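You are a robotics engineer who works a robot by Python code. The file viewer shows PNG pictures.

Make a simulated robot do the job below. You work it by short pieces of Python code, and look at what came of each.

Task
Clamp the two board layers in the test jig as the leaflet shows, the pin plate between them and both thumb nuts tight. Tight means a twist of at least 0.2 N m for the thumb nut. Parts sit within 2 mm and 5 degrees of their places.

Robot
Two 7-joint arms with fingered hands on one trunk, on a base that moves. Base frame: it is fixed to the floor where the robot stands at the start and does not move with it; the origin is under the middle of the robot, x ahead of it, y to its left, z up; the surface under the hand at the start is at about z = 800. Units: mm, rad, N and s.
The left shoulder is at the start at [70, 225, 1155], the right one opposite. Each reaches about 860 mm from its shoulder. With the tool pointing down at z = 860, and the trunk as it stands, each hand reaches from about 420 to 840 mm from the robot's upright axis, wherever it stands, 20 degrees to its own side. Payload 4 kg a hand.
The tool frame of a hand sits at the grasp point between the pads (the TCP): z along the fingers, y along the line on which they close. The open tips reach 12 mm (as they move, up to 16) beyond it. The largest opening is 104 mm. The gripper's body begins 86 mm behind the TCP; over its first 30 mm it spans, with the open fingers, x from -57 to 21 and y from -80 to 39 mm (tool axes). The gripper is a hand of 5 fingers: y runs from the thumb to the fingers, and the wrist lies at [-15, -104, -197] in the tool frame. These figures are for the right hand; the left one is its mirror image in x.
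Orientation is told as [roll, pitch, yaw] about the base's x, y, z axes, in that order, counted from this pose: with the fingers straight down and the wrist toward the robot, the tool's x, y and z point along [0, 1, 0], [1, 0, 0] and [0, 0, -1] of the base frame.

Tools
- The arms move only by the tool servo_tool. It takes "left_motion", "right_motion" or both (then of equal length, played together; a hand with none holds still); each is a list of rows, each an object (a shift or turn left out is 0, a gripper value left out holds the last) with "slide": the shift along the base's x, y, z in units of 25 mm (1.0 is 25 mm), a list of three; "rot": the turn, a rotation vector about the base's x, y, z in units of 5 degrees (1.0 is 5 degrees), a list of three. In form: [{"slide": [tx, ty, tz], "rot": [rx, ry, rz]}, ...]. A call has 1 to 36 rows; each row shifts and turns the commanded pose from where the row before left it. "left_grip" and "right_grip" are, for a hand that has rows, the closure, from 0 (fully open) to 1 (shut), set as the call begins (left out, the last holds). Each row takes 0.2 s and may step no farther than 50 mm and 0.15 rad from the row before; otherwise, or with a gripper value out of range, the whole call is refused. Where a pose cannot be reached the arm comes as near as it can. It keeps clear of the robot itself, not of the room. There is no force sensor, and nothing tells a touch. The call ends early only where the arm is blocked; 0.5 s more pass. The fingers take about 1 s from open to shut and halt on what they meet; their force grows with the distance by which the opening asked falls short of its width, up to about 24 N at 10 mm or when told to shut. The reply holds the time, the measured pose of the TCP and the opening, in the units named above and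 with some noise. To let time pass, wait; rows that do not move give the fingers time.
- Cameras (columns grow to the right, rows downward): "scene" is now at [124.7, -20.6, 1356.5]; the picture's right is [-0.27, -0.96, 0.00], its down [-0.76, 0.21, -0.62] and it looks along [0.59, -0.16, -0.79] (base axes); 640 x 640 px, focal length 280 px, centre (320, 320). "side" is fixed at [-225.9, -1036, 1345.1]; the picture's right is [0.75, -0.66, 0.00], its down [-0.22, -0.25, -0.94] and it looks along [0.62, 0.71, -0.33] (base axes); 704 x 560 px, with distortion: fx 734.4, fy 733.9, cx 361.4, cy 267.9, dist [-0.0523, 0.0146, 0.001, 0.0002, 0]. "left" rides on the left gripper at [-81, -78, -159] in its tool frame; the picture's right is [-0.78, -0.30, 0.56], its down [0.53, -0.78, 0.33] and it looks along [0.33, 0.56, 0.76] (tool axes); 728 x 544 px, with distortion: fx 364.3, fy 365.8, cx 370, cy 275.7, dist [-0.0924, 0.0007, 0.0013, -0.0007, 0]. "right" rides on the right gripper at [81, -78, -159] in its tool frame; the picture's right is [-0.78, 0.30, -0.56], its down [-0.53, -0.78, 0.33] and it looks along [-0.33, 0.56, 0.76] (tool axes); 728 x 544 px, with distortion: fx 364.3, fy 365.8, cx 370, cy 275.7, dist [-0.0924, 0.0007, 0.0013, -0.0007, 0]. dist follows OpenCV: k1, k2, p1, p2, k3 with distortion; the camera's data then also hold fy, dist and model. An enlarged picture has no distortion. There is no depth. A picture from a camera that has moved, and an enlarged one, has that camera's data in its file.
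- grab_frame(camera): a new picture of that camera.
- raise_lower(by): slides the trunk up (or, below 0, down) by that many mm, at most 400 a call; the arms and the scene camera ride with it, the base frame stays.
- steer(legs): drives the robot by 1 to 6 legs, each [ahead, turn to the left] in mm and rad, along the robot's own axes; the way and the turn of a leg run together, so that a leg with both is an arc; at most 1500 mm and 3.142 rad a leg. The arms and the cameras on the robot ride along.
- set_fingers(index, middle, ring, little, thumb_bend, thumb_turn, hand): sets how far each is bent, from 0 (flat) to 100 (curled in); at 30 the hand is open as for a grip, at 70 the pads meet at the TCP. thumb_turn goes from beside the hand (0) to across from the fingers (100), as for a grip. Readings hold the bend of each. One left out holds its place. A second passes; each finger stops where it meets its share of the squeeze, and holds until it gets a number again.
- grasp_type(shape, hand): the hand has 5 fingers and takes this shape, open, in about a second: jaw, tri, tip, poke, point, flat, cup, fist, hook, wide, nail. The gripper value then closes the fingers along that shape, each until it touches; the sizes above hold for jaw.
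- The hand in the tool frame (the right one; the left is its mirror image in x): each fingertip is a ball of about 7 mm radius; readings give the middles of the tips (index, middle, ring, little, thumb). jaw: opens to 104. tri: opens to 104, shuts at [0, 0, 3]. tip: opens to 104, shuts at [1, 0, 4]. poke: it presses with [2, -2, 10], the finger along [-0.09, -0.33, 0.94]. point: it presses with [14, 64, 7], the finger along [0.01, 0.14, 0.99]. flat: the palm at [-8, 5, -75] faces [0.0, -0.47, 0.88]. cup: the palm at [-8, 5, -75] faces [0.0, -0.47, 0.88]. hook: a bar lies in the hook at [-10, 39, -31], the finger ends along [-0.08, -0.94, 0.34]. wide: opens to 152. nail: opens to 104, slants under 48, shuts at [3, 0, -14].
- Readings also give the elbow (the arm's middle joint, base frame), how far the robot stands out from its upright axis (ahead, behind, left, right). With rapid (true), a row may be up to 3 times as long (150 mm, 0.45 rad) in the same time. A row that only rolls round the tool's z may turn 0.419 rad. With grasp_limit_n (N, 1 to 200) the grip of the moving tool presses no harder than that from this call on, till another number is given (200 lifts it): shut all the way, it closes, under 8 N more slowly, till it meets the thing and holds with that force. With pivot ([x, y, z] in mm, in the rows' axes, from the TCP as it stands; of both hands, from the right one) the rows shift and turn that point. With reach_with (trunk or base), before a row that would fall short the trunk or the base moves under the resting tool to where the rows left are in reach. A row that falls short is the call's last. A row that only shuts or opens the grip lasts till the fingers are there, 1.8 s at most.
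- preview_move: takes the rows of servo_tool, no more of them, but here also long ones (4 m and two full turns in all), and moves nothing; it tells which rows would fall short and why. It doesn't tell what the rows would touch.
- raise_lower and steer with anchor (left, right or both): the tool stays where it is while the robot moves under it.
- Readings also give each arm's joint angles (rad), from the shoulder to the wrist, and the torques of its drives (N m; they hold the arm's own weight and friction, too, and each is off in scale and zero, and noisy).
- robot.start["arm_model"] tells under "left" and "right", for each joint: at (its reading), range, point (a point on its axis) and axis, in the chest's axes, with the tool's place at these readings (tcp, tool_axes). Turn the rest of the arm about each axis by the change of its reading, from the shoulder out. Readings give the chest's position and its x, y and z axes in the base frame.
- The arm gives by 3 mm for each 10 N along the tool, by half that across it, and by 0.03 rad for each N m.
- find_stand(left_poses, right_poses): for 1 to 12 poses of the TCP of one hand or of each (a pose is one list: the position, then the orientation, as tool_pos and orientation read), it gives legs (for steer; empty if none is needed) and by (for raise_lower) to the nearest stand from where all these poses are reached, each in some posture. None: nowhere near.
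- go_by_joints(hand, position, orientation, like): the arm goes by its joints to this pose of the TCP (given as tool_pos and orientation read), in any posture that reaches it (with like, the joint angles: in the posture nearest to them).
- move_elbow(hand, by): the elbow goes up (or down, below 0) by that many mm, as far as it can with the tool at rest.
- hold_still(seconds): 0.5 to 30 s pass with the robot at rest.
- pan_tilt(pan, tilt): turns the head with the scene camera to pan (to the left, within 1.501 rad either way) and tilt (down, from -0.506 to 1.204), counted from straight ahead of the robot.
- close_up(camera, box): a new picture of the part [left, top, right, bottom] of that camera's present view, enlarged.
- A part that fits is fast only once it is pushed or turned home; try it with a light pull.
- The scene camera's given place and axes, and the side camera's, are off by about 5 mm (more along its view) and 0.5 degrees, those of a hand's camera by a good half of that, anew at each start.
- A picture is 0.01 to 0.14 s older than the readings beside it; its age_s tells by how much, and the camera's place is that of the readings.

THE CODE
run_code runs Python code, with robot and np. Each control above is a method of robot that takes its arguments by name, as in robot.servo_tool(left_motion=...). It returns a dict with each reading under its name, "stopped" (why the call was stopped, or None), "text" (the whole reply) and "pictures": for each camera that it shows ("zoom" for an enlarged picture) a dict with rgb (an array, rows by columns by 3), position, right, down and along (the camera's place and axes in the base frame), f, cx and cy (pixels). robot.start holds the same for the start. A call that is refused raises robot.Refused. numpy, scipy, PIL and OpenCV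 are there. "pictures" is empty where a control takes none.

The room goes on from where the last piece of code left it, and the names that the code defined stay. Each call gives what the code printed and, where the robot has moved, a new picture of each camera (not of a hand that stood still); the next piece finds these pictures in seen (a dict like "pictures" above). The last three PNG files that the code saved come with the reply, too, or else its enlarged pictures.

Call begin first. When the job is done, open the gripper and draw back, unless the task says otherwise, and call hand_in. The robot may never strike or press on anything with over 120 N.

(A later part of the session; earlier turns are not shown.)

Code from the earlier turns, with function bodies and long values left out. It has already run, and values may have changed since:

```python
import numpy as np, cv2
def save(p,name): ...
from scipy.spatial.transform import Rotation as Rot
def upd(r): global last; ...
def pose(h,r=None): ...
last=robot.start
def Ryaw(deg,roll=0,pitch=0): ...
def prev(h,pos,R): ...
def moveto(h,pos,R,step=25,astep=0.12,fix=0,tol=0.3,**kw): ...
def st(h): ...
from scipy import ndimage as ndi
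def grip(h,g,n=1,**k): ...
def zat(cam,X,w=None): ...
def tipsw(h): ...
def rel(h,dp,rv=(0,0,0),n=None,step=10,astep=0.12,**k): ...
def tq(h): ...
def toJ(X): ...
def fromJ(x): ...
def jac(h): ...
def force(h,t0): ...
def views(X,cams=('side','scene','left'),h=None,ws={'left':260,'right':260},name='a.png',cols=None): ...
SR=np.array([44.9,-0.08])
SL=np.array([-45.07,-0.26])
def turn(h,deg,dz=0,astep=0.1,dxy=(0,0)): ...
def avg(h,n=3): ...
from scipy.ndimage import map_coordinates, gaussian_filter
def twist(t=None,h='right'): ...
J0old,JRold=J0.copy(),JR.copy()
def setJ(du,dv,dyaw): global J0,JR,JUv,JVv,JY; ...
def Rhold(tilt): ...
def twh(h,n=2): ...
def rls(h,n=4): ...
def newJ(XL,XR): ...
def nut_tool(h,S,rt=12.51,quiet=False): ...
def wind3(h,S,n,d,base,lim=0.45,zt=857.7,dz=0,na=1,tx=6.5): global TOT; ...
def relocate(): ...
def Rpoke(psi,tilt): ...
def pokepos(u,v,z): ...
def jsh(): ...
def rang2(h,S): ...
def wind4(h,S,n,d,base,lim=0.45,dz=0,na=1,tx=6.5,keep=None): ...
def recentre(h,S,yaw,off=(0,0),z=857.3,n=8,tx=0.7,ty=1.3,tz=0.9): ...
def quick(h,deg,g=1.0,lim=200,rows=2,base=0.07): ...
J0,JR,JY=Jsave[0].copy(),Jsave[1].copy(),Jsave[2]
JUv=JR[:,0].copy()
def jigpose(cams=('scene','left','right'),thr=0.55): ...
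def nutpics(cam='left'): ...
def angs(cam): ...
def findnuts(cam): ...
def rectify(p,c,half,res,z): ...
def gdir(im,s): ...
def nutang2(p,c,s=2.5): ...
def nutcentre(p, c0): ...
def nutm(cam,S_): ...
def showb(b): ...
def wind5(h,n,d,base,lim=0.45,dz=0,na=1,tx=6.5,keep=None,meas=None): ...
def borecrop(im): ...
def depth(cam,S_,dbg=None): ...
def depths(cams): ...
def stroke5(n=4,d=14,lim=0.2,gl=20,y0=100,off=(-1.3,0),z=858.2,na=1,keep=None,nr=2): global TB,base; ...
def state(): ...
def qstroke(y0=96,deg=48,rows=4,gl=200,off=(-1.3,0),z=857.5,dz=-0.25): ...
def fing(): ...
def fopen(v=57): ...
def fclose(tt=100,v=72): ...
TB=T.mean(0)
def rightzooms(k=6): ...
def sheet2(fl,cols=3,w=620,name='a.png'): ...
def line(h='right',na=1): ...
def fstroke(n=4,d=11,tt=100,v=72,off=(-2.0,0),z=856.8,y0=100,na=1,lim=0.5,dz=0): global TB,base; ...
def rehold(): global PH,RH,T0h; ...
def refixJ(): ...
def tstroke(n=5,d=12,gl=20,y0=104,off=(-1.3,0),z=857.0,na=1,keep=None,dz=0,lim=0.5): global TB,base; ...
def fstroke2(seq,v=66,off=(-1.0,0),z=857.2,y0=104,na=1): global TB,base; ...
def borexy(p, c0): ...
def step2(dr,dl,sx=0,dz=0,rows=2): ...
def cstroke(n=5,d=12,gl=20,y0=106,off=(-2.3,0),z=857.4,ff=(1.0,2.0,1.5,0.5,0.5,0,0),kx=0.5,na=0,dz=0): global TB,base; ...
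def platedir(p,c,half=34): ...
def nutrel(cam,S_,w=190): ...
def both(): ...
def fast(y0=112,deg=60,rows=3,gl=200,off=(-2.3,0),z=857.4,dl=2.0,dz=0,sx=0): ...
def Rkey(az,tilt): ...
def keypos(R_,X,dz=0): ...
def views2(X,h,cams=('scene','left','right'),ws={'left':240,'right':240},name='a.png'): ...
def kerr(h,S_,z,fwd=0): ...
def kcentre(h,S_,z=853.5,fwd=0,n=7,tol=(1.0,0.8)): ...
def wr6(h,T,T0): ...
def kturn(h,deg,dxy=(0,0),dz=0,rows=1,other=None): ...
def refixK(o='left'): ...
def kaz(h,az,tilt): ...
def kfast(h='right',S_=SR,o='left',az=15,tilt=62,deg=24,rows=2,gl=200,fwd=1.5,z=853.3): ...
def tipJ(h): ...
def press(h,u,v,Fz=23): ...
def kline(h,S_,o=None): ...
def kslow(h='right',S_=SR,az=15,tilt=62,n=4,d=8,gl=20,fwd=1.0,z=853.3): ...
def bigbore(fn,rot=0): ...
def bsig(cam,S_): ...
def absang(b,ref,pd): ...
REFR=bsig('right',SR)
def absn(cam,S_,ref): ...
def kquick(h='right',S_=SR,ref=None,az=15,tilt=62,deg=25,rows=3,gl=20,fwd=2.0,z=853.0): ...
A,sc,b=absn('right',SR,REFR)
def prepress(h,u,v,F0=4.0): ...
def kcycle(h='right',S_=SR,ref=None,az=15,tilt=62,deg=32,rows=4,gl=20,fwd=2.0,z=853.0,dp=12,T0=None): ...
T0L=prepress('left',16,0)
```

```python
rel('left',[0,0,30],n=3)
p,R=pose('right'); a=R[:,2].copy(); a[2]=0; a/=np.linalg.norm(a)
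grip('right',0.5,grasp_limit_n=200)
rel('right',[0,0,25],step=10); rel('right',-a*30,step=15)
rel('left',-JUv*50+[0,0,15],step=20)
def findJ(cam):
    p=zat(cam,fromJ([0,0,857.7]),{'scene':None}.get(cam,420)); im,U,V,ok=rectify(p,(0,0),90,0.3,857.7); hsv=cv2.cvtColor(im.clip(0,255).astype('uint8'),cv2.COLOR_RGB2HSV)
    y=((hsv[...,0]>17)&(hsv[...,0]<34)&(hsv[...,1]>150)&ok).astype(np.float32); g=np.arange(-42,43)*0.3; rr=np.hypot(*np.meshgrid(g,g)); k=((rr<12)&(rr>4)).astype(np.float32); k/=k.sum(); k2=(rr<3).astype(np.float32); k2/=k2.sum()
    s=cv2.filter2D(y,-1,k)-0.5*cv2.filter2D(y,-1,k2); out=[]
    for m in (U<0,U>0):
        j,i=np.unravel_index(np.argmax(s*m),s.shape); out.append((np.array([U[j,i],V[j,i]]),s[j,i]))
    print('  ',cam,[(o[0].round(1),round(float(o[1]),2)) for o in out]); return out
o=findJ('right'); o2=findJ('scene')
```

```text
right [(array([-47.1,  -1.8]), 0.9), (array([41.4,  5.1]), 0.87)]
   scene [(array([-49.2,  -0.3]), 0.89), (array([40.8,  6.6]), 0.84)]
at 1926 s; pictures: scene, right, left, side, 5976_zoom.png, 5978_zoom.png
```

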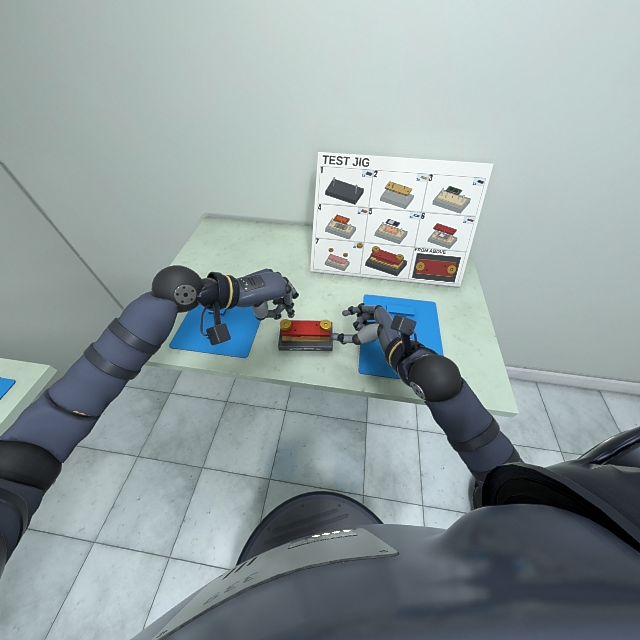

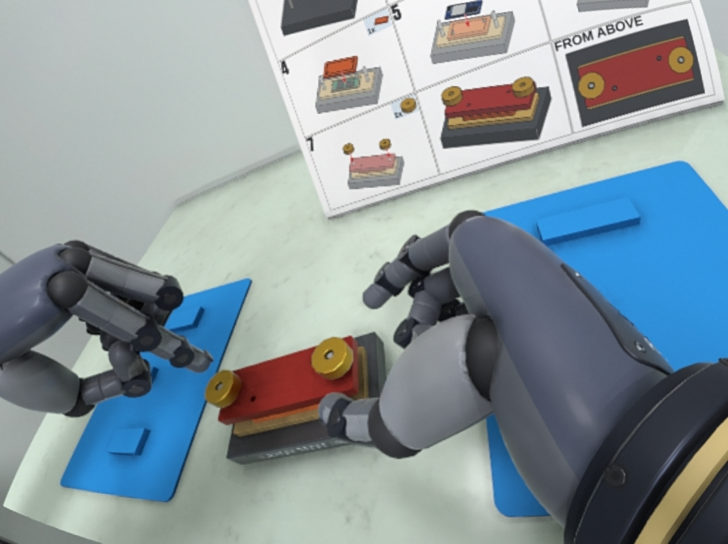

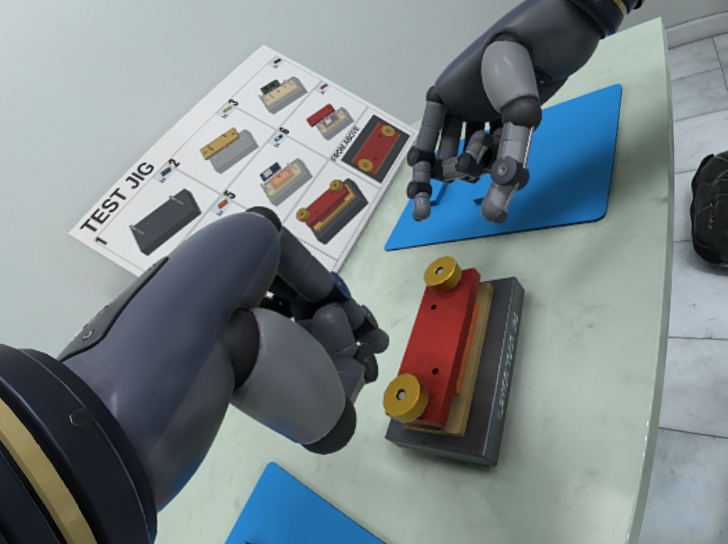

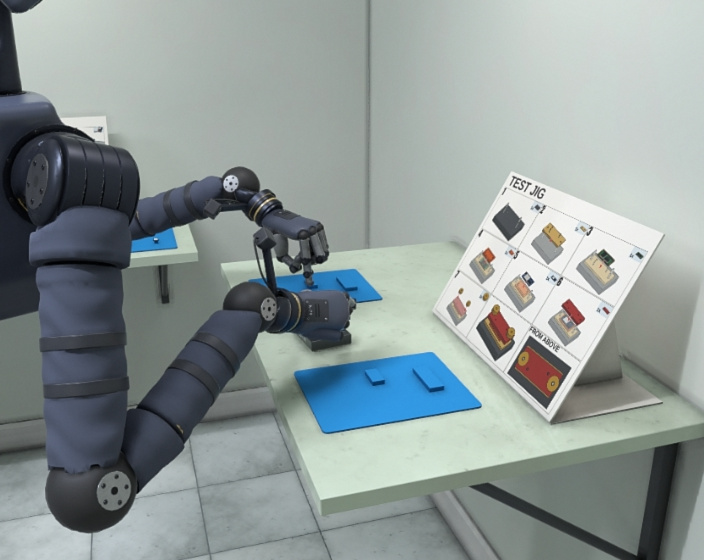

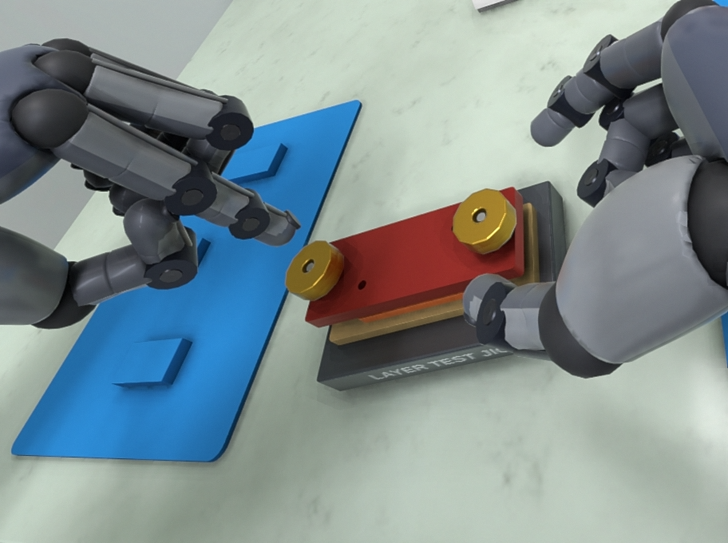

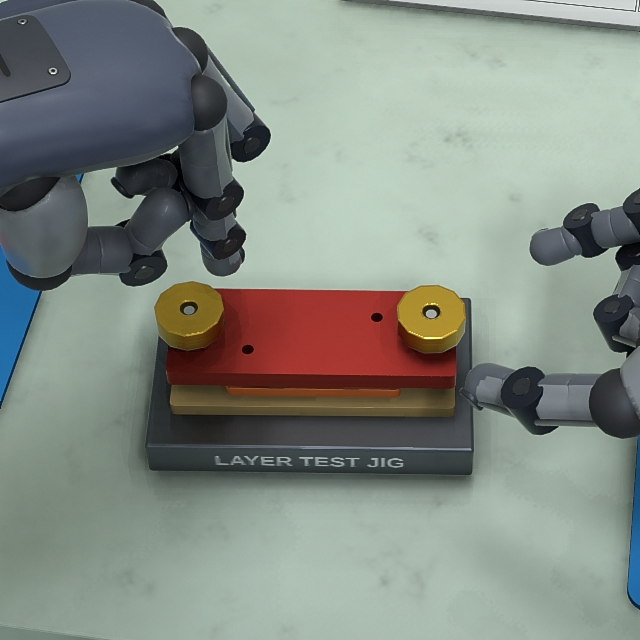

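```python
def autoJ(cam='scene',cams=('scene','left','right')):
    o=findJ(cam); newJ(fromJ([o[0][0][0],o[0][0][1]+.5,0]),fromJ([o[1][0][0],o[1][0][1]+.5,0])); jigpose(cams)
autoJ()
A,sc,b=absn('right',SR,REFR); print('R',A,sc,depth('right',SR)[0])
A2,sc,b2=absn('left',SR,REFR); print('R by left',A2,sc,depth('left',SR)[0])
REFL=bsig('left',SL); print('L',REFL['a'],nutrel('left',SL)[:2],depth('left',SL)[0])
save(np.hstack([REFR['im'],b['im'],b2['im'],REFL['im']]),'a.png')
```

```text
scene [(array([-49.2,  -0.3]), 0.89), (array([40.8,  6.6]), 0.84)]
J [502.141 -96.075   0.   ] -16.26076164568709 moved 5.091964632461268 7.569238354312908
   scene [515.3 -52.7] 0.79 ang 14.6 [ 490.3 -139.2] 0.77 ang 1.6
   left [514.6 -52.1] 0.7 ang 11.3 [ 489.5 -138.9] 0.74 ang 2.6
   right [513.2 -53.1] 0.65 ang -9.6 [ 488.4 -138.8] 0.76 ang 3.4
J [501.256 -95.718   0.   ] -16.238582345561092 moved 4.3282190142924355 7.5914176544389065
R 3.2052228927612703 [0.61 0.44] 1.4068665349585578
R by left 93.3495681762696 [0.58 0.42] 1.4615653270314384
L 14.198857 (np.float64(13.867636299133345), np.float64(0.39999999999995595)) 1.3238187065719664
at 1926 s; pictures: a.png
```

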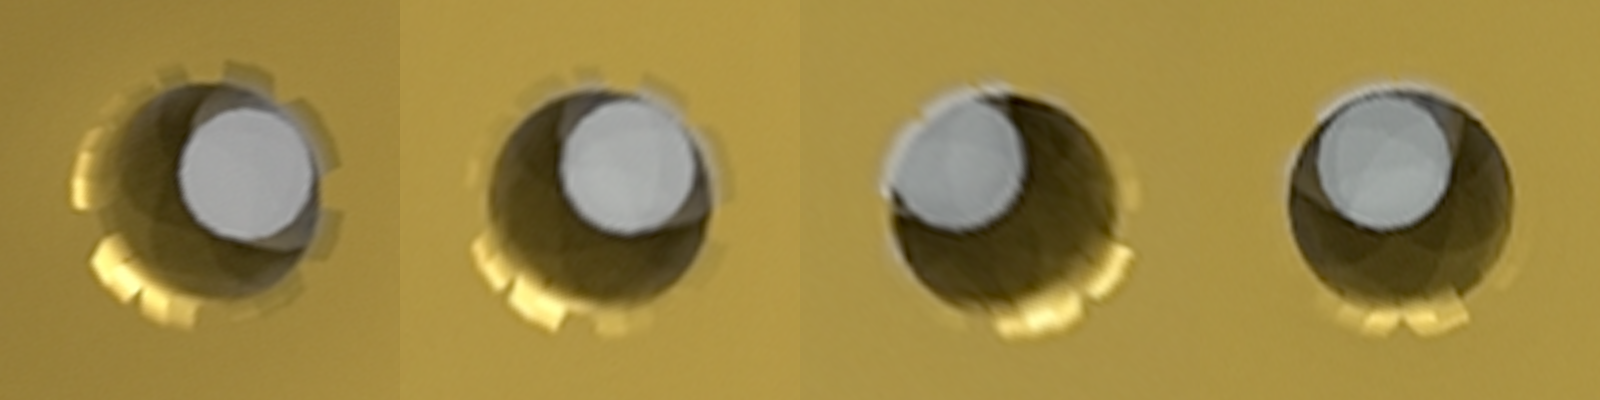

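```python
moveto('right',fromJ([125,0,935]),Rkey(5,62),step=20)
print(prev('right',fromJ([125,0,935]),Ryaw(-10))[:120])
moveto('right',fromJ([125,0,935]),Ryaw(-10),step=20); st('right'); print(last['right_elbow'])
upd(robot.move_elbow(hand='right',by=200)); st('right'); print(last['right_elbow'])
print(prev('right',fromJ([125,0,935]),Ryaw(104))[:300])
```

```text
every row is in reach
right fingertips at the last pose, as now bent (base frame): [[499.0, -221.0, 931.0], [461.0, -223
right [ 467.2 -215.7  933.7] [ 0.115  0.172 -9.912] w 50.0 q [ 0.757  0.862 -0.728  2.318  0.651 -1.792  1.131] t 1929.8
[236.1, -466.9, 1002.6]
right [ 467.3 -215.6  933.3] [ 0.115  0.286 -9.912] w 50.0 q [ 1.868  1.009 -2.012  2.316  0.897 -1.3    1.621] t 1932.1
[253.7, -493.5, 1206.8]
every row is in reach
right fingertips at the last pose, as now bent (base frame): [[458.0, -184.0, 932.0], [475.0, -217.0, 983.0], [491.0, -216.0, 991.0], [502.0, -215.0, 998.0], [474.0, -249.0, 933.0]]
at 1932 s; pictures: scene, right, side
```

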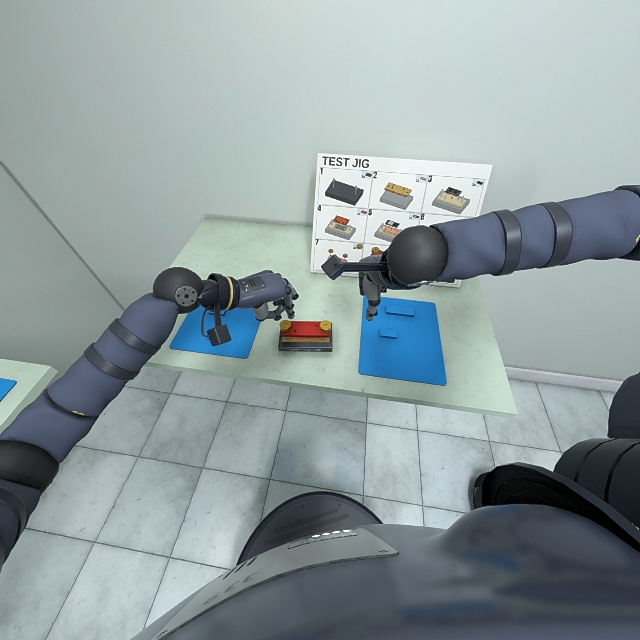

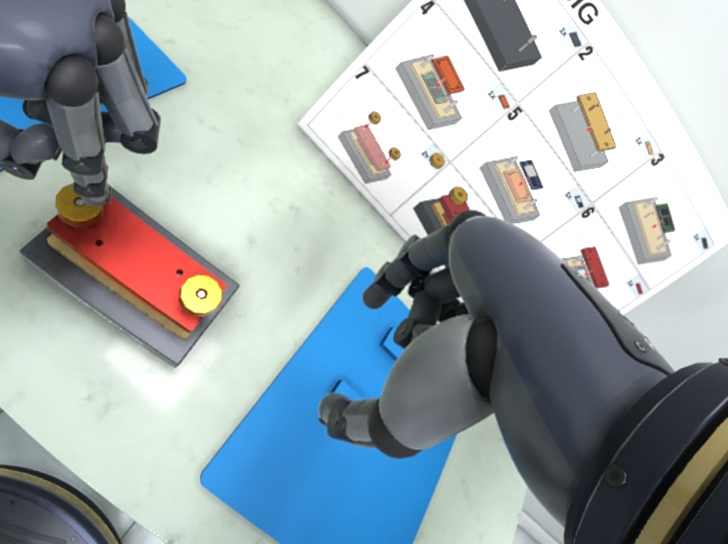

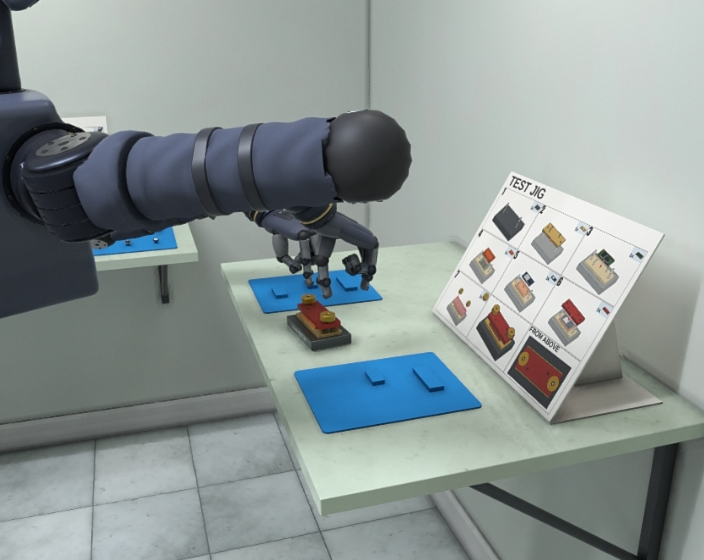

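```python
turn('right',104-np.degrees(last['right_orientation'][2]),astep=0.14)
upd(robot.grasp_type(shape='tri',hand='right')); grip('right',0.62,grasp_limit_n=200)
rel('left',-JUv*30+[0,0,25],step=20)
upd(robot.grasp_type(shape='jaw',hand='left')); grip('left',0.1,grasp_limit_n=200)
HU=-31; HT=-16
RH=Rhold(HT); PH=fromJ([HU,0.5,817.5])
moveto('left',PH-RH[:,2]*85,RH,step=20,fix=1)
moveto('left',PH-RH[:,2]*22,RH,step=12,fix=1)
print(np.array([toJ(t) for t in tipsw('left')]).round(1)); st('left'); st('right')
for y in (110,80,60,45,35):
    cr=fromJ([45,0,857.5])+Ryaw(y)@[81,-78,-159]; cl=PH+RH@[-81,-78,-159]; print(y,np.linalg.norm(cr-cl).round(0),toJ(cr).round(0),toJ(cl).round(0))
ps=views(fromJ([-30,0,830]),cams=('side','scene','left'),h='left',ws={'left':400,'side':140})
```

```text
[[-30.2  55.7 836.4]
 [-46.2  55.4 832.6]
 [-62.7  55.5 831.3]
 [-82.7  56.1 843.6]
 [-35.6 -53.6 837.9]]
left [513.2 -60.9 839.7] [-16.215   0.344 -16.1  ] w 96.1 q [ 0.7    0.236 -0.934  1.808  0.456 -1.363  0.883] t 1946.0
right [ 467.  -214.8  934. ] [ -0.229   0.    103.533] w 38.8 q [ 1.766  1.011 -1.897  1.733  2.274 -1.154 -1.299] t 1946.0
110 165.0 [ 156.  -19. 1016.] [  3. -78. 993.]
80 131.0 [ 131.  -72. 1016.] [  3. -78. 993.]
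60 103.0 [ 101.  -97. 1016.] [  3. -78. 993.]
45 81.0 [  74. -109. 1016.] [  3. -78. 993.]
35 67.0 [  55. -112. 1016.] [  3. -78. 993.]
at 1946 s; pictures: scene, right, left, side, a.png
```

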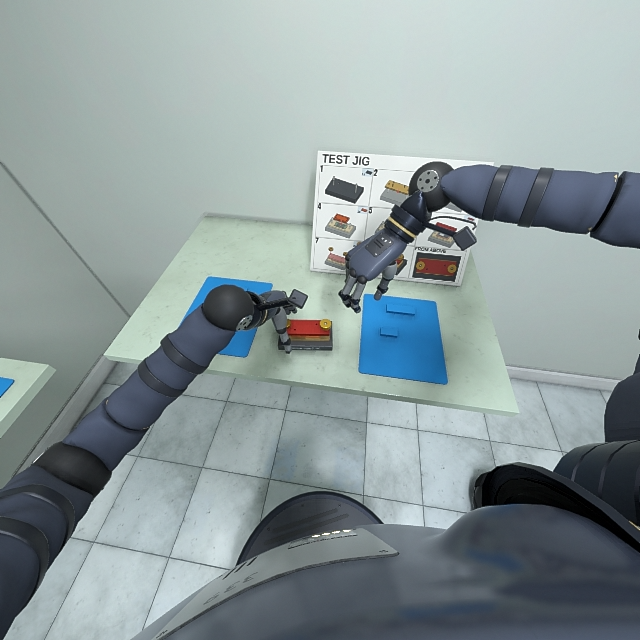

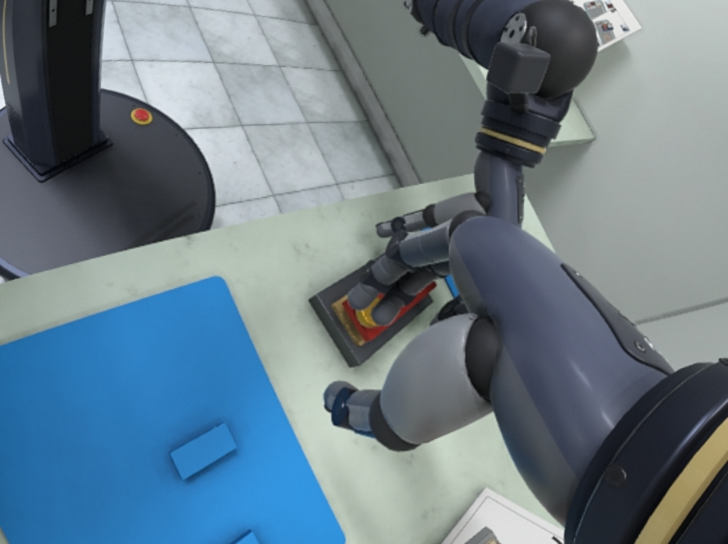

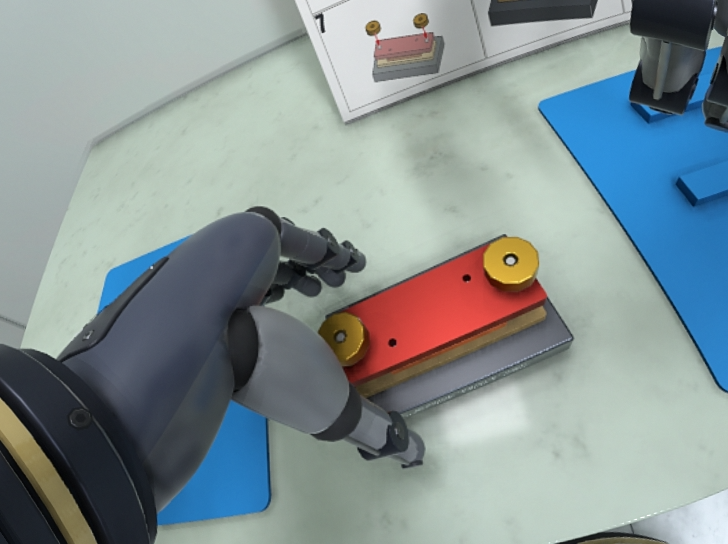

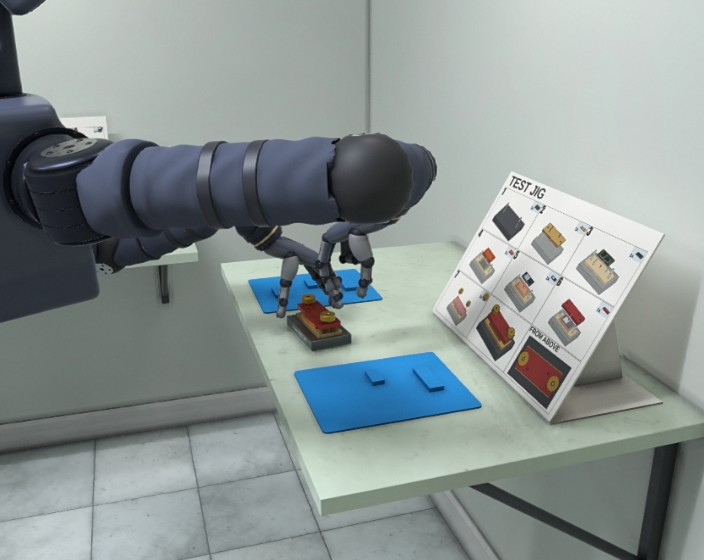

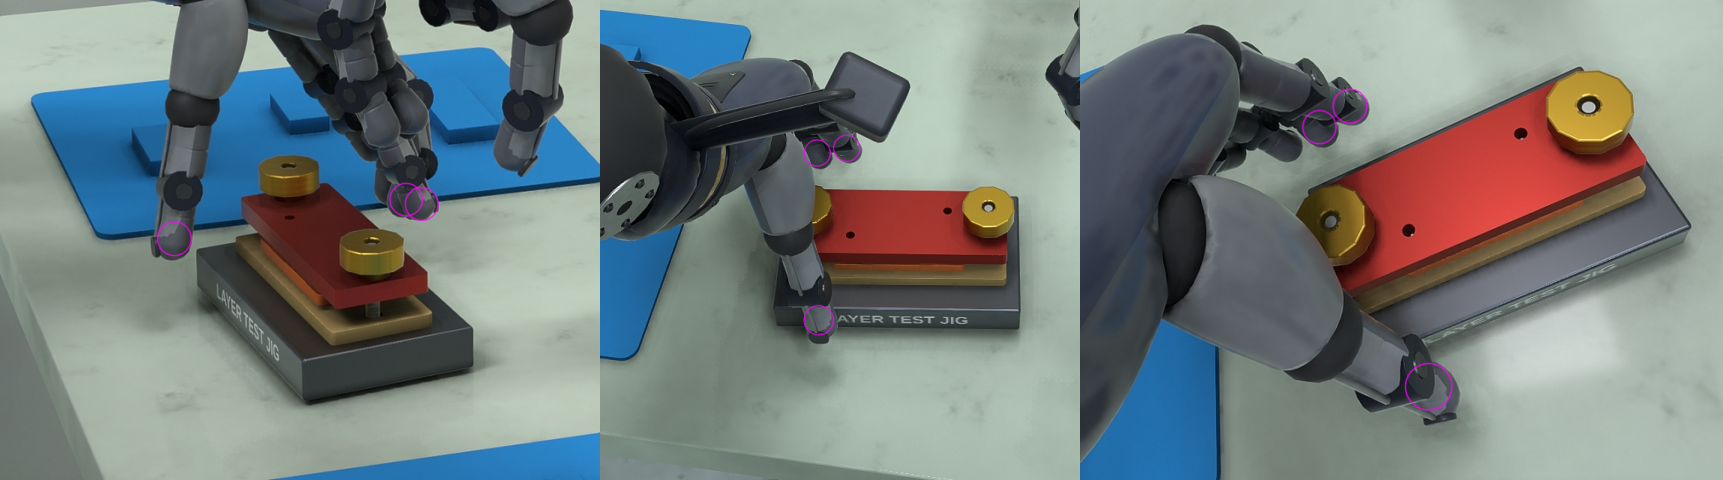

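```python
moveto('left',PH,RH,step=8,fix=1)
T0h=avg('left',1)[0].mean(0)
grip('left',0.27,grasp_limit_n=10); grip('left',0.48,grasp_limit_n=25); upd(robot.hold_still(seconds=1.5))
print(np.array([toJ(t) for t in tipsw('left')]).round(1),last['left_width'],force('left',T0h).round(1))
def refix1(cam='right',S_=SR):
    for d in ((0,0),(0,4),(0,-4),(4,0),(-4,0),(0,8),(0,-8),(4,4),(-4,4),(4,-4),(-4,-4)):
        S2=(S_[0]+d[0],S_[1]+d[1]); p=zat(cam,fromJ([S2[0],S2[1],857.7]),190); c,a0,s=nutcentre(p,[S2[0],S2[1]+.8])
        if s>0.55: break
    else: print('  nut not found'); return
    pd=platedir(p,c); X=fromJ([c[0],c[1],0]); setJ(0,0,pd)
    global J0
    J0=J0+(X-fromJ([S_[0],S_[1]+.8,0])); print('  J',(J0-J0old).round(1)[:2],round(JY+23.83,1))
refix1('left',SR)
moveto('right',fromJ([75,0,905]),Ryaw(110),step=20)
moveto('right',fromJ([SR[0],SR[1]+.6,890]),Ryaw(110),step=15,fix=1)
p,R=pose('right'); X,t=nut_tool('right',SR)
rel('right',np.r_[R[:2,:2]@(t[:2]-[-1.3,0]),868-p[2]],step=12)
print(absn('right',SR,REFR)[:2])
ps=views(fromJ([0,0,860]),cams=('side','scene','left'),h='right',ws={'side':160,'left':500})
```

```text
[[-25.5  42.8 816.3]
 [-41.1  42.6 811.9]
 [-59.4  42.8 810.8]
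 [-76.8  39.6 817.7]
 [-32.1 -40.5 816.4]] 70.0 [-0.1 -0.2  0.2]
  J [5.3 2. ] 7.6
   nut in tool [-4.  -0.6 31.7] by size [-4.1 -0.5 32.1] sc 0.58 r 12.48 yaw 110.0
(np.float64(3.453620910644588), array([0.58, 0.25], dtype=float32))
at 1956 s; pictures: scene, right, left, side, a.png
```

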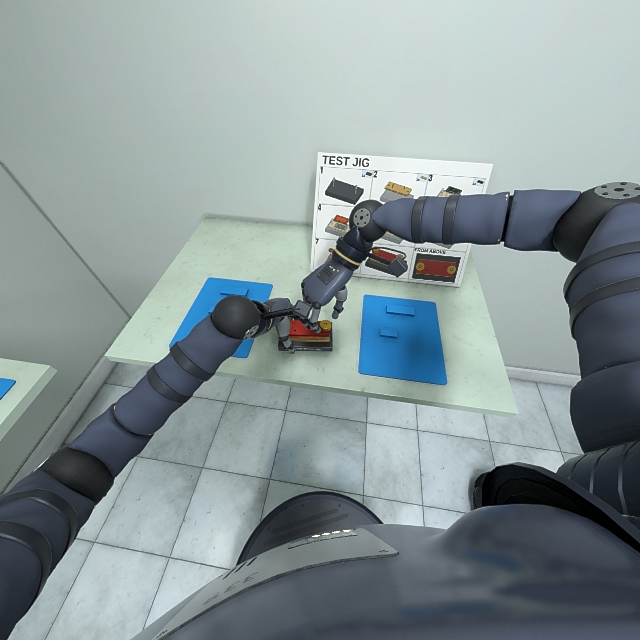

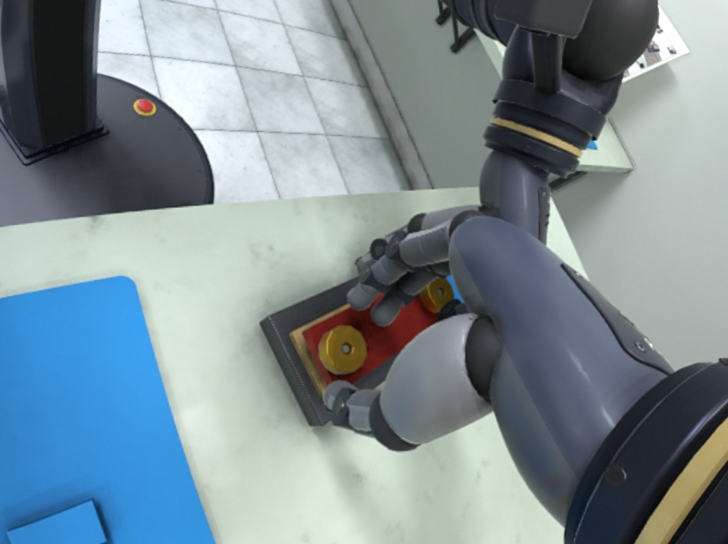

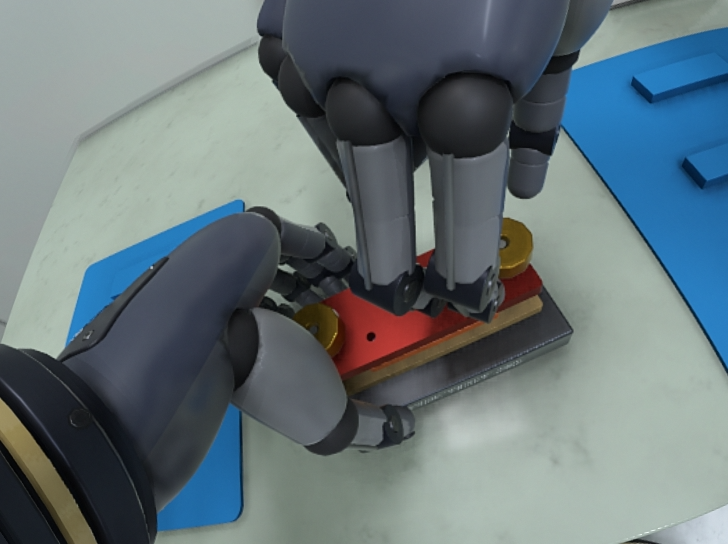

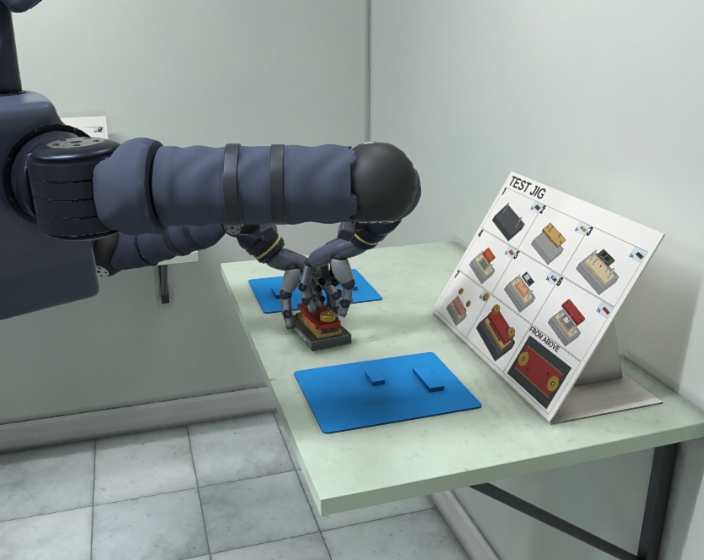

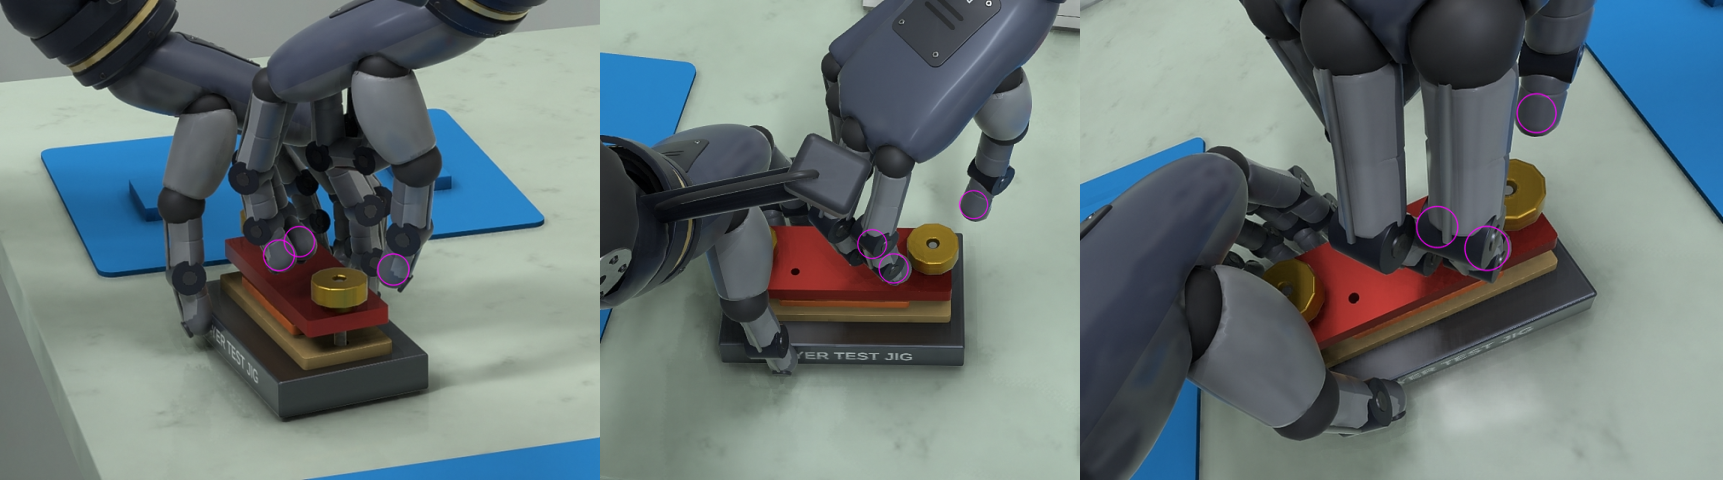

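```python
def vline(h,S_,na=1,base=0.105):
    Ts=[tq(h)]+(list(avg(h,na)[0]) if na else []); ts=[twist(T,h)-base for T in Ts]; T=np.mean(Ts,0); p,R=pose(h)
    F=np.linalg.lstsq(jac(h)[:3].T[4:6]@R[:,:2],T[4:6]-TB[4:6],rcond=None)[0]
    a,pd,c,s,q=nutrel(h,S_,w=160); t=R.T@(fromJ([c[0],c[1],857.7])-p); tp=np.array(last[h+'_fingertips'])[[0,1,4]]
    print(f'  yaw {np.degrees(last[h+"_orientation"][2]):6.1f} z {last[h+"_tool_pos"][2]} tw {np.round(ts,2)} F {F.round(1)} nut {a:5.1f} ({s:.2f},{q:.2f}) plate {pd:4.1f} @{t[:2].round(1)} w {last[h+"_width"]} tips {tp.round(1).tolist()}')
    bad=tp[:2,1].min()<9 or tp[2][1]>-12.5 or last[h+'_tool_pos'][2]>860.5 or abs(tp[2][0])>7
    return ts,t,s,bad
LOG=[]
def vstroke(h='right',S_=SR,ref=None,steps=(12,)*5,gl=22,y0=112,off=(-1.3,0),z=857.4,na=1,kx=0.5,base=0.105,rapid=False):
    global TB
    grip(h,0.62,grasp_limit_n=200); recentre(h,S_,y0,off=off,z=z,tz=0.8,tx=0.8); grip(h,0.68)
    A0,sc0,b0=absn(h,S_,ref); TB=np.vstack([tq(h)[None],avg(h,1)[0]]).mean(0); b_=twist(TB,h)
    grip(h,1.0,grasp_limit_n=gl); ts,t,s,bad=vline(h,S_,0,base); TS=[]
    for d in steps:
        if bad: break
        p,R=pose(h); sx=float(np.clip(kx*(t[0]-off[0]),-1.0,1.5)) if s>0.45 else 0
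        if rapid: r=upd(robot.servo_tool(**{h+'_motion':[{'rot':[0,0,-d/5],'slide':[float(v) for v in R[:,0]*sx/25]}]},rapid=True))
        else: r=turn(h,-d,0,astep=0.145,dxy=R[:2,0]*sx)
        ts,t,s,bad=vline(h,S_,na,base); TS.append(ts); bad=bad or bool(r['stopped'])
    grip(h,0.62); b2=twh(h,1); refix1(h,S_); A1,sc1,b1=absn(h,S_,ref); dd=depth(h,S_)[0]
    print('  open %.3f %.3f | angle %.1f %s -> %.1f %s depth %.2f'%(b_,b2,A0,sc0,A1,sc1,dd)); LOG.append((h,A0,A1,dd,TS,b_,b2)); save(np.hstack([b0['im'],b1['im']]),'a.png'); return A0,A1
vstroke(ref=REFR)
```

```text
centred after 4 nut in tool [-1.   0.5 -0.4] z 857.3
  yaw  111.4 z 857.3 tw [-0.02] F [1.8 0.6] nut   3.0 (0.56,0.66) plate  0.3 @[-0.4  0.8] w 16.5 tips [[8.7, 16.4, 4.2], [-8.3, 15.2, 3.6], [-0.6, -15.5, 1.4]]
  yaw  100.0 z 857.0 tw [0.1  0.09] F [-3.1  0.5] nut   1.2 (0.54,0.69) plate  2.0 @[-2.6 -0.2] w 15.9 tips [[9.3, 13.6, 4.2], [-8.4, 16.0, 4.2], [0.6, -15.6, 2.3]]
  yaw   88.2 z 857.3 tw [0.26 0.19] F [-7.4  3.2] nut   2.3 (0.56,0.65) plate -0.0 @[-3.1  2.1] w 15.9 tips [[8.8, 12.3, 3.7], [-8.3, 17.2, 3.6], [-0.2, -16.0, 2.1]]
  yaw   76.2 z 857.5 tw [0.24 0.32] F [-7.9  3.5] nut  -6.5 (0.52,0.66) plate  0.8 @[-3.3  1.2] w 16.0 tips [[8.8, 12.3, 3.7], [-8.3, 17.2, 3.6], [-0.2, -16.0, 2.1]]
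  yaw   64.5 z 858.3 tw [0.35 0.31] F [-9.2  6.4] nut  11.4 (0.56,0.68) plate  1.0 @[-4.8 -1.4] w 15.1 tips [[9.3, 10.5, 3.4], [-8.2, 16.2, 3.8], [0.8, -16.1, 3.1]]
  yaw   52.2 z 857.7 tw [0.22 0.13] F [-9.1  8.8] nut   8.6 (0.58,0.61) plate  1.2 @[-2.3 -1.6] w 14.8 tips [[10.0, 12.8, 2.2], [-8.2, 16.2, 3.8], [0.2, -17.4, 2.3]]
  J [ 7.1 -0.5] 8.8
  open 0.074 0.112 | angle 3.5 [0.67 0.27] -> -20.2 [0.19 0.09] depth 1.51
at 1971 s; pictures: scene, right, side, a.png
```

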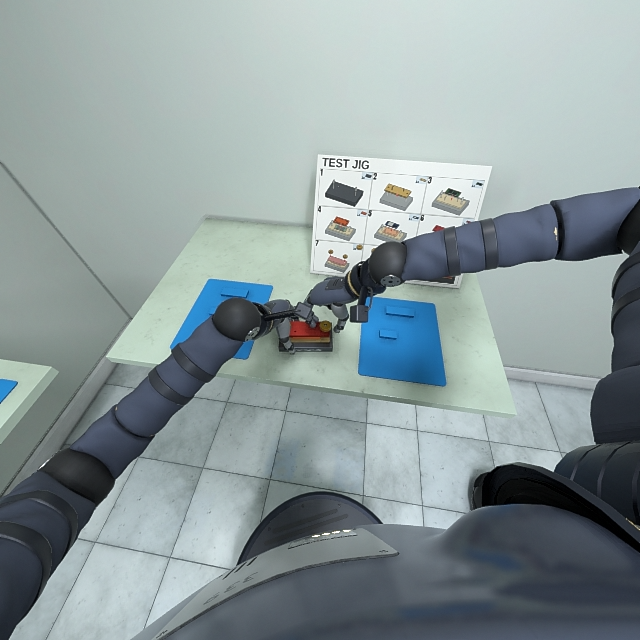

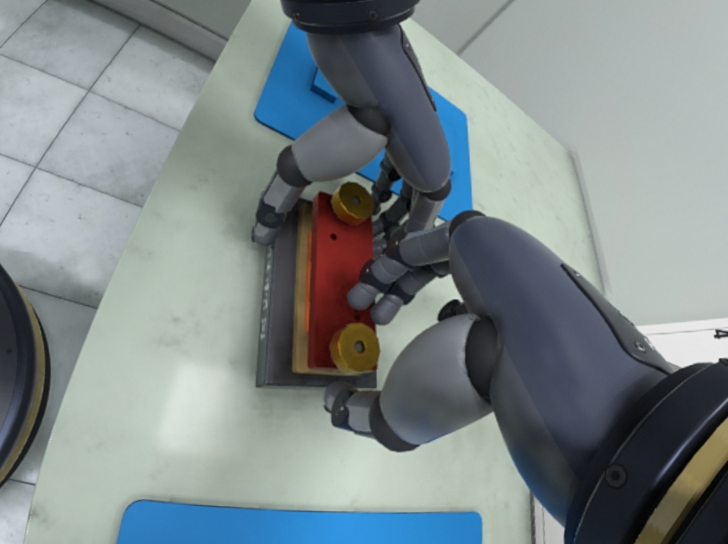

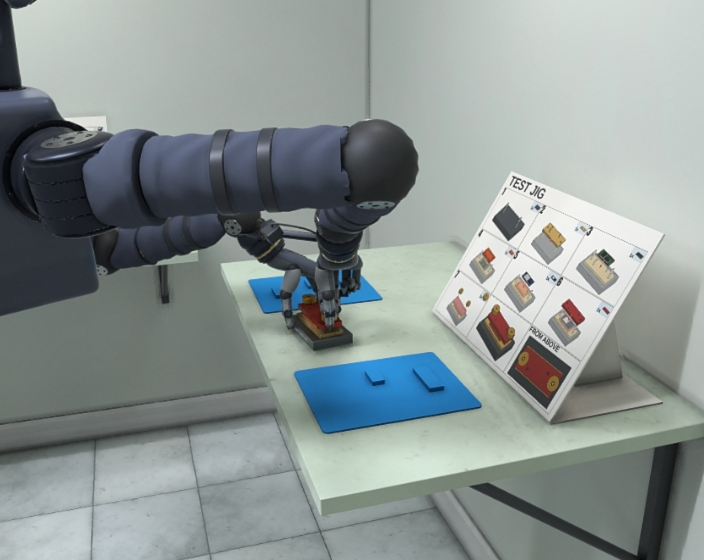

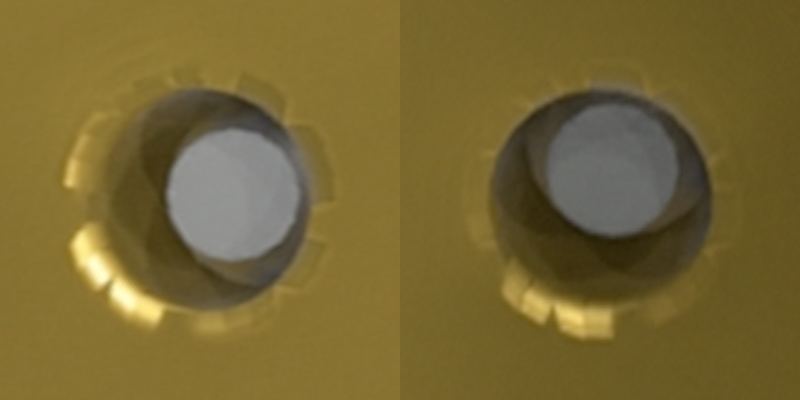

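```python
def vstroke(h='right',S_=SR,ref=None,steps=(12,)*5,gl=22,y0=112,off=(-1.3,0),xt=None,z=857.4,na=1,kx=0.5,base=0.1,lim=0.48,sxr=(-0.7,1.5)):
    global TB
    xt=off[0] if xt is None else xt
    grip(h,0.62,grasp_limit_n=200); recentre(h,S_,y0,off=off,z=z,tz=0.8,tx=0.8); grip(h,0.68)
    A0,sc0,b0=absn(h,S_,ref); TB=np.vstack([tq(h)[None],avg(h,1)[0]]).mean(0); b_=twist(TB,h)
    grip(h,1.0,grasp_limit_n=gl); ts,t,s,bad=vline(h,S_,0,base); TS=[]
    for i,d in enumerate(steps):
        if bad: break
        p,R=pose(h); sx=float(np.clip(kx*(t[0]-xt),*sxr)) if (s>0.45 and i>0) else 0
        r=turn(h,-d,0,astep=0.145,dxy=R[:2,0]*sx)
        ts,t,s,bad=vline(h,S_,na,base); TS.append(ts); bad=bad or bool(r['stopped']) or np.mean(ts)>lim
    grip(h,0.62); b2=twh(h,1); refix1(h,S_); A1,sc1,b1=absn(h,S_,ref); dd=depth(h,S_)[0]
    print('  open %.3f %.3f | angle %.1f %s -> %.1f %s depth %.2f'%(b_,b2,A0,sc0,A1,sc1,dd)); LOG.append((h,A0,A1,dd,TS,b_,b2)); save(np.hstack([b0['im'],b1['im']]),'a.png'); return A0,A1
vstroke(ref=REFR,off=(-1.6,0),xt=-4.0,y0=114)
print(np.array([toJ(t) for t in tipsw('left')]).round(1),last['left_width'],force('left',T0h).round(1))
```

```text
centred after 0 nut in tool [-1.4 -0.4  0.2] z 857.9
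  yaw  114.1 z 857.8 tw [-0.01] F [-0.3 -0.9] nut   9.5 (0.49,0.67) plate  0.2 @[-2.4 -0.2] w 16.1 tips [[9.6, 13.2, 4.6], [-8.6, 16.1, 4.0], [1.9, -15.6, 1.6]]
  yaw  102.0 z 859.2 tw [0.13 0.07] F [-5.1 -0.2] nut  10.0 (0.54,0.74) plate -0.8 @[-2.5 -0.5] w 15.7 tips [[9.1, 14.3, 3.5], [-8.6, 16.1, 4.0], [-2.5, -15.3, 2.0]]
  yaw   90.7 z 859.2 tw [0.22 0.14] F [-6.   1.6] nut   7.5 (0.51,0.69) plate -0.5 @[-3.8 -0.6] w 14.8 tips [[9.0, 13.3, 4.4], [-10.3, 15.1, 3.5], [-2.9, -16.2, 1.9]]
  yaw   78.5 z 856.8 tw [0.02 0.02] F [-5.5 -7.1] nut  10.6 (0.32,0.25) plate  2.5 @[-0.4 -3.8] w 6.8 tips [[8.0, 8.3, 4.6], [-11.5, 7.9, 3.6], [11.8, 3.4, -3.0]]
  J [ 6.7 -4.5] 11.0
  open 0.055 0.139 | angle -20.1 [0.86 0.16] -> -26.6 [0.22 0.14] depth 1.43
[[-23.6  39.5 816.8]
 [-40.3  40.1 812.2]
 [-57.3  39.7 811.4]
 [-76.2  38.6 817.8]
 [-32.9 -44.  816.5]] 66.8 [ 0.9 -4.8 -0.6]
at 1983 s; pictures: scene, right, side, a.png
```

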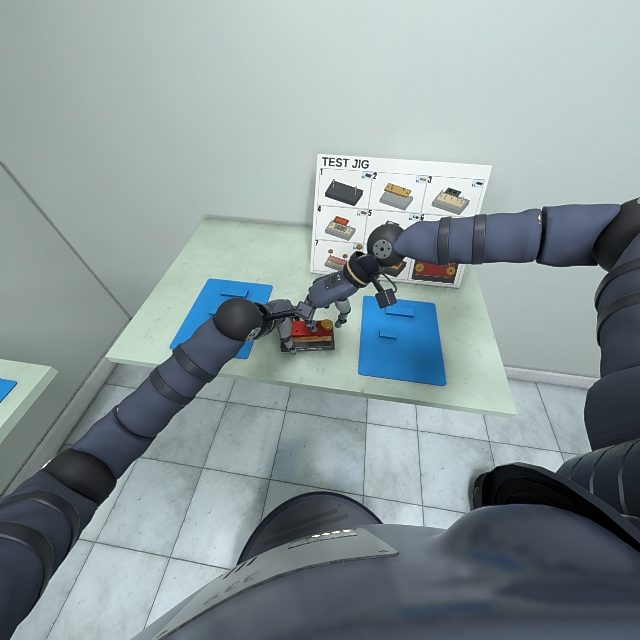

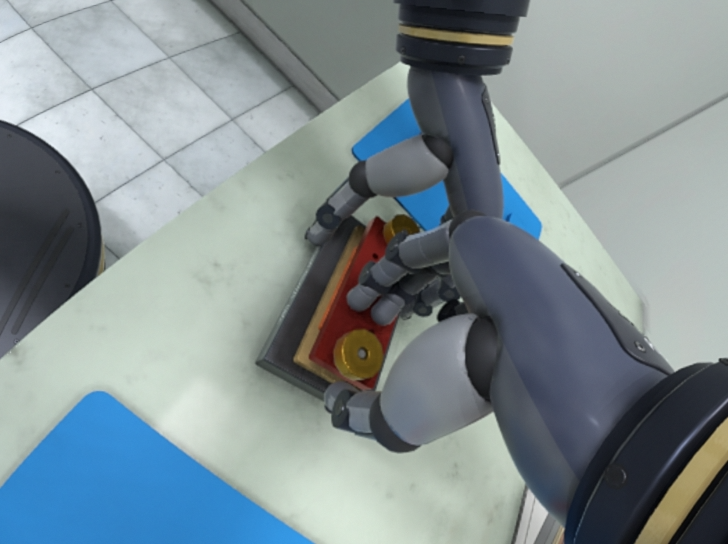

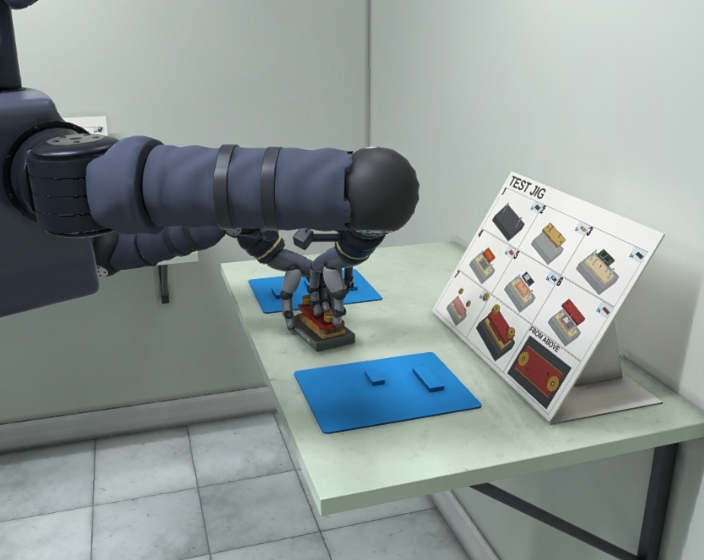

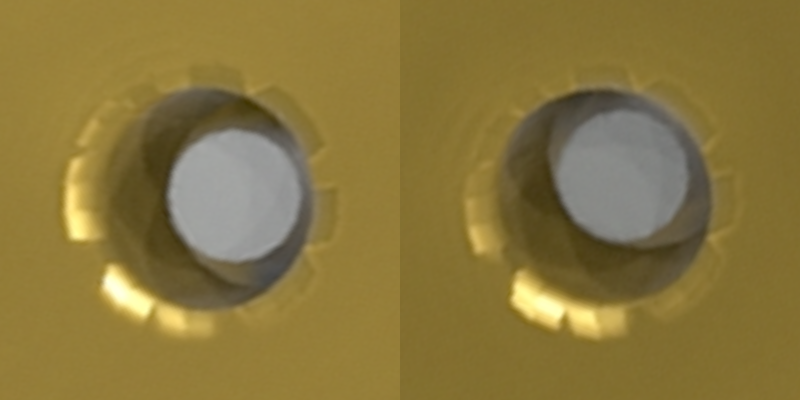

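```python
rel('right',[0,0,32],step=10)
rel('right',JUv*25+[0,0,8],step=15)
piv=fromJ([0,0,817])-pose('left')[0]; piv[2]=0; d=(J0old-J0)*0.9
upd(robot.servo_tool(left_motion=[{'rot':[0,0,-9/6/5],'slide':[d[0]/25/6,d[1]/25/6,0]}]*6,pivot=[float(v) for v in piv]))
upd(robot.hold_still(seconds=1.5))
def rehold():
    global T0h,RH,PH
    grip('left',0.14,grasp_limit_n=200)
    RH=Rhold(HT); PH=fromJ([HU,0.5,817.5]); moveto('left',PH,RH,step=8,fix=1)
    T0h=avg('left',1)[0].mean(0)
    grip('left',0.27,grasp_limit_n=10); grip('left',0.48,grasp_limit_n=25)
    print('  left tips',np.array([toJ(t) for t in tipsw('left')])[[0,1,2,4]].round(1).tolist(),last['left_width'])
setJ(0,0,-8); J0=J0+d
refix1('right',SR); refix1('right',SR)
rehold(); refix1('right',SR)
ps=views(fromJ([0,0,840]),cams=('side','scene','left'),ws={'side':160,'left':500})
```

```text
J [3.  1.1] 2.2
  J [2.9 1.1] 2.2
  left tips [[-23.1, 41.4, 815.9], [-40.2, 42.6, 811.3], [-57.2, 42.5, 810.7], [-29.6, -41.6, 816.3]] 66.6
  J [3.9 1.2] 2.2
at 1993 s; pictures: scene, right, left, side, a.png
```

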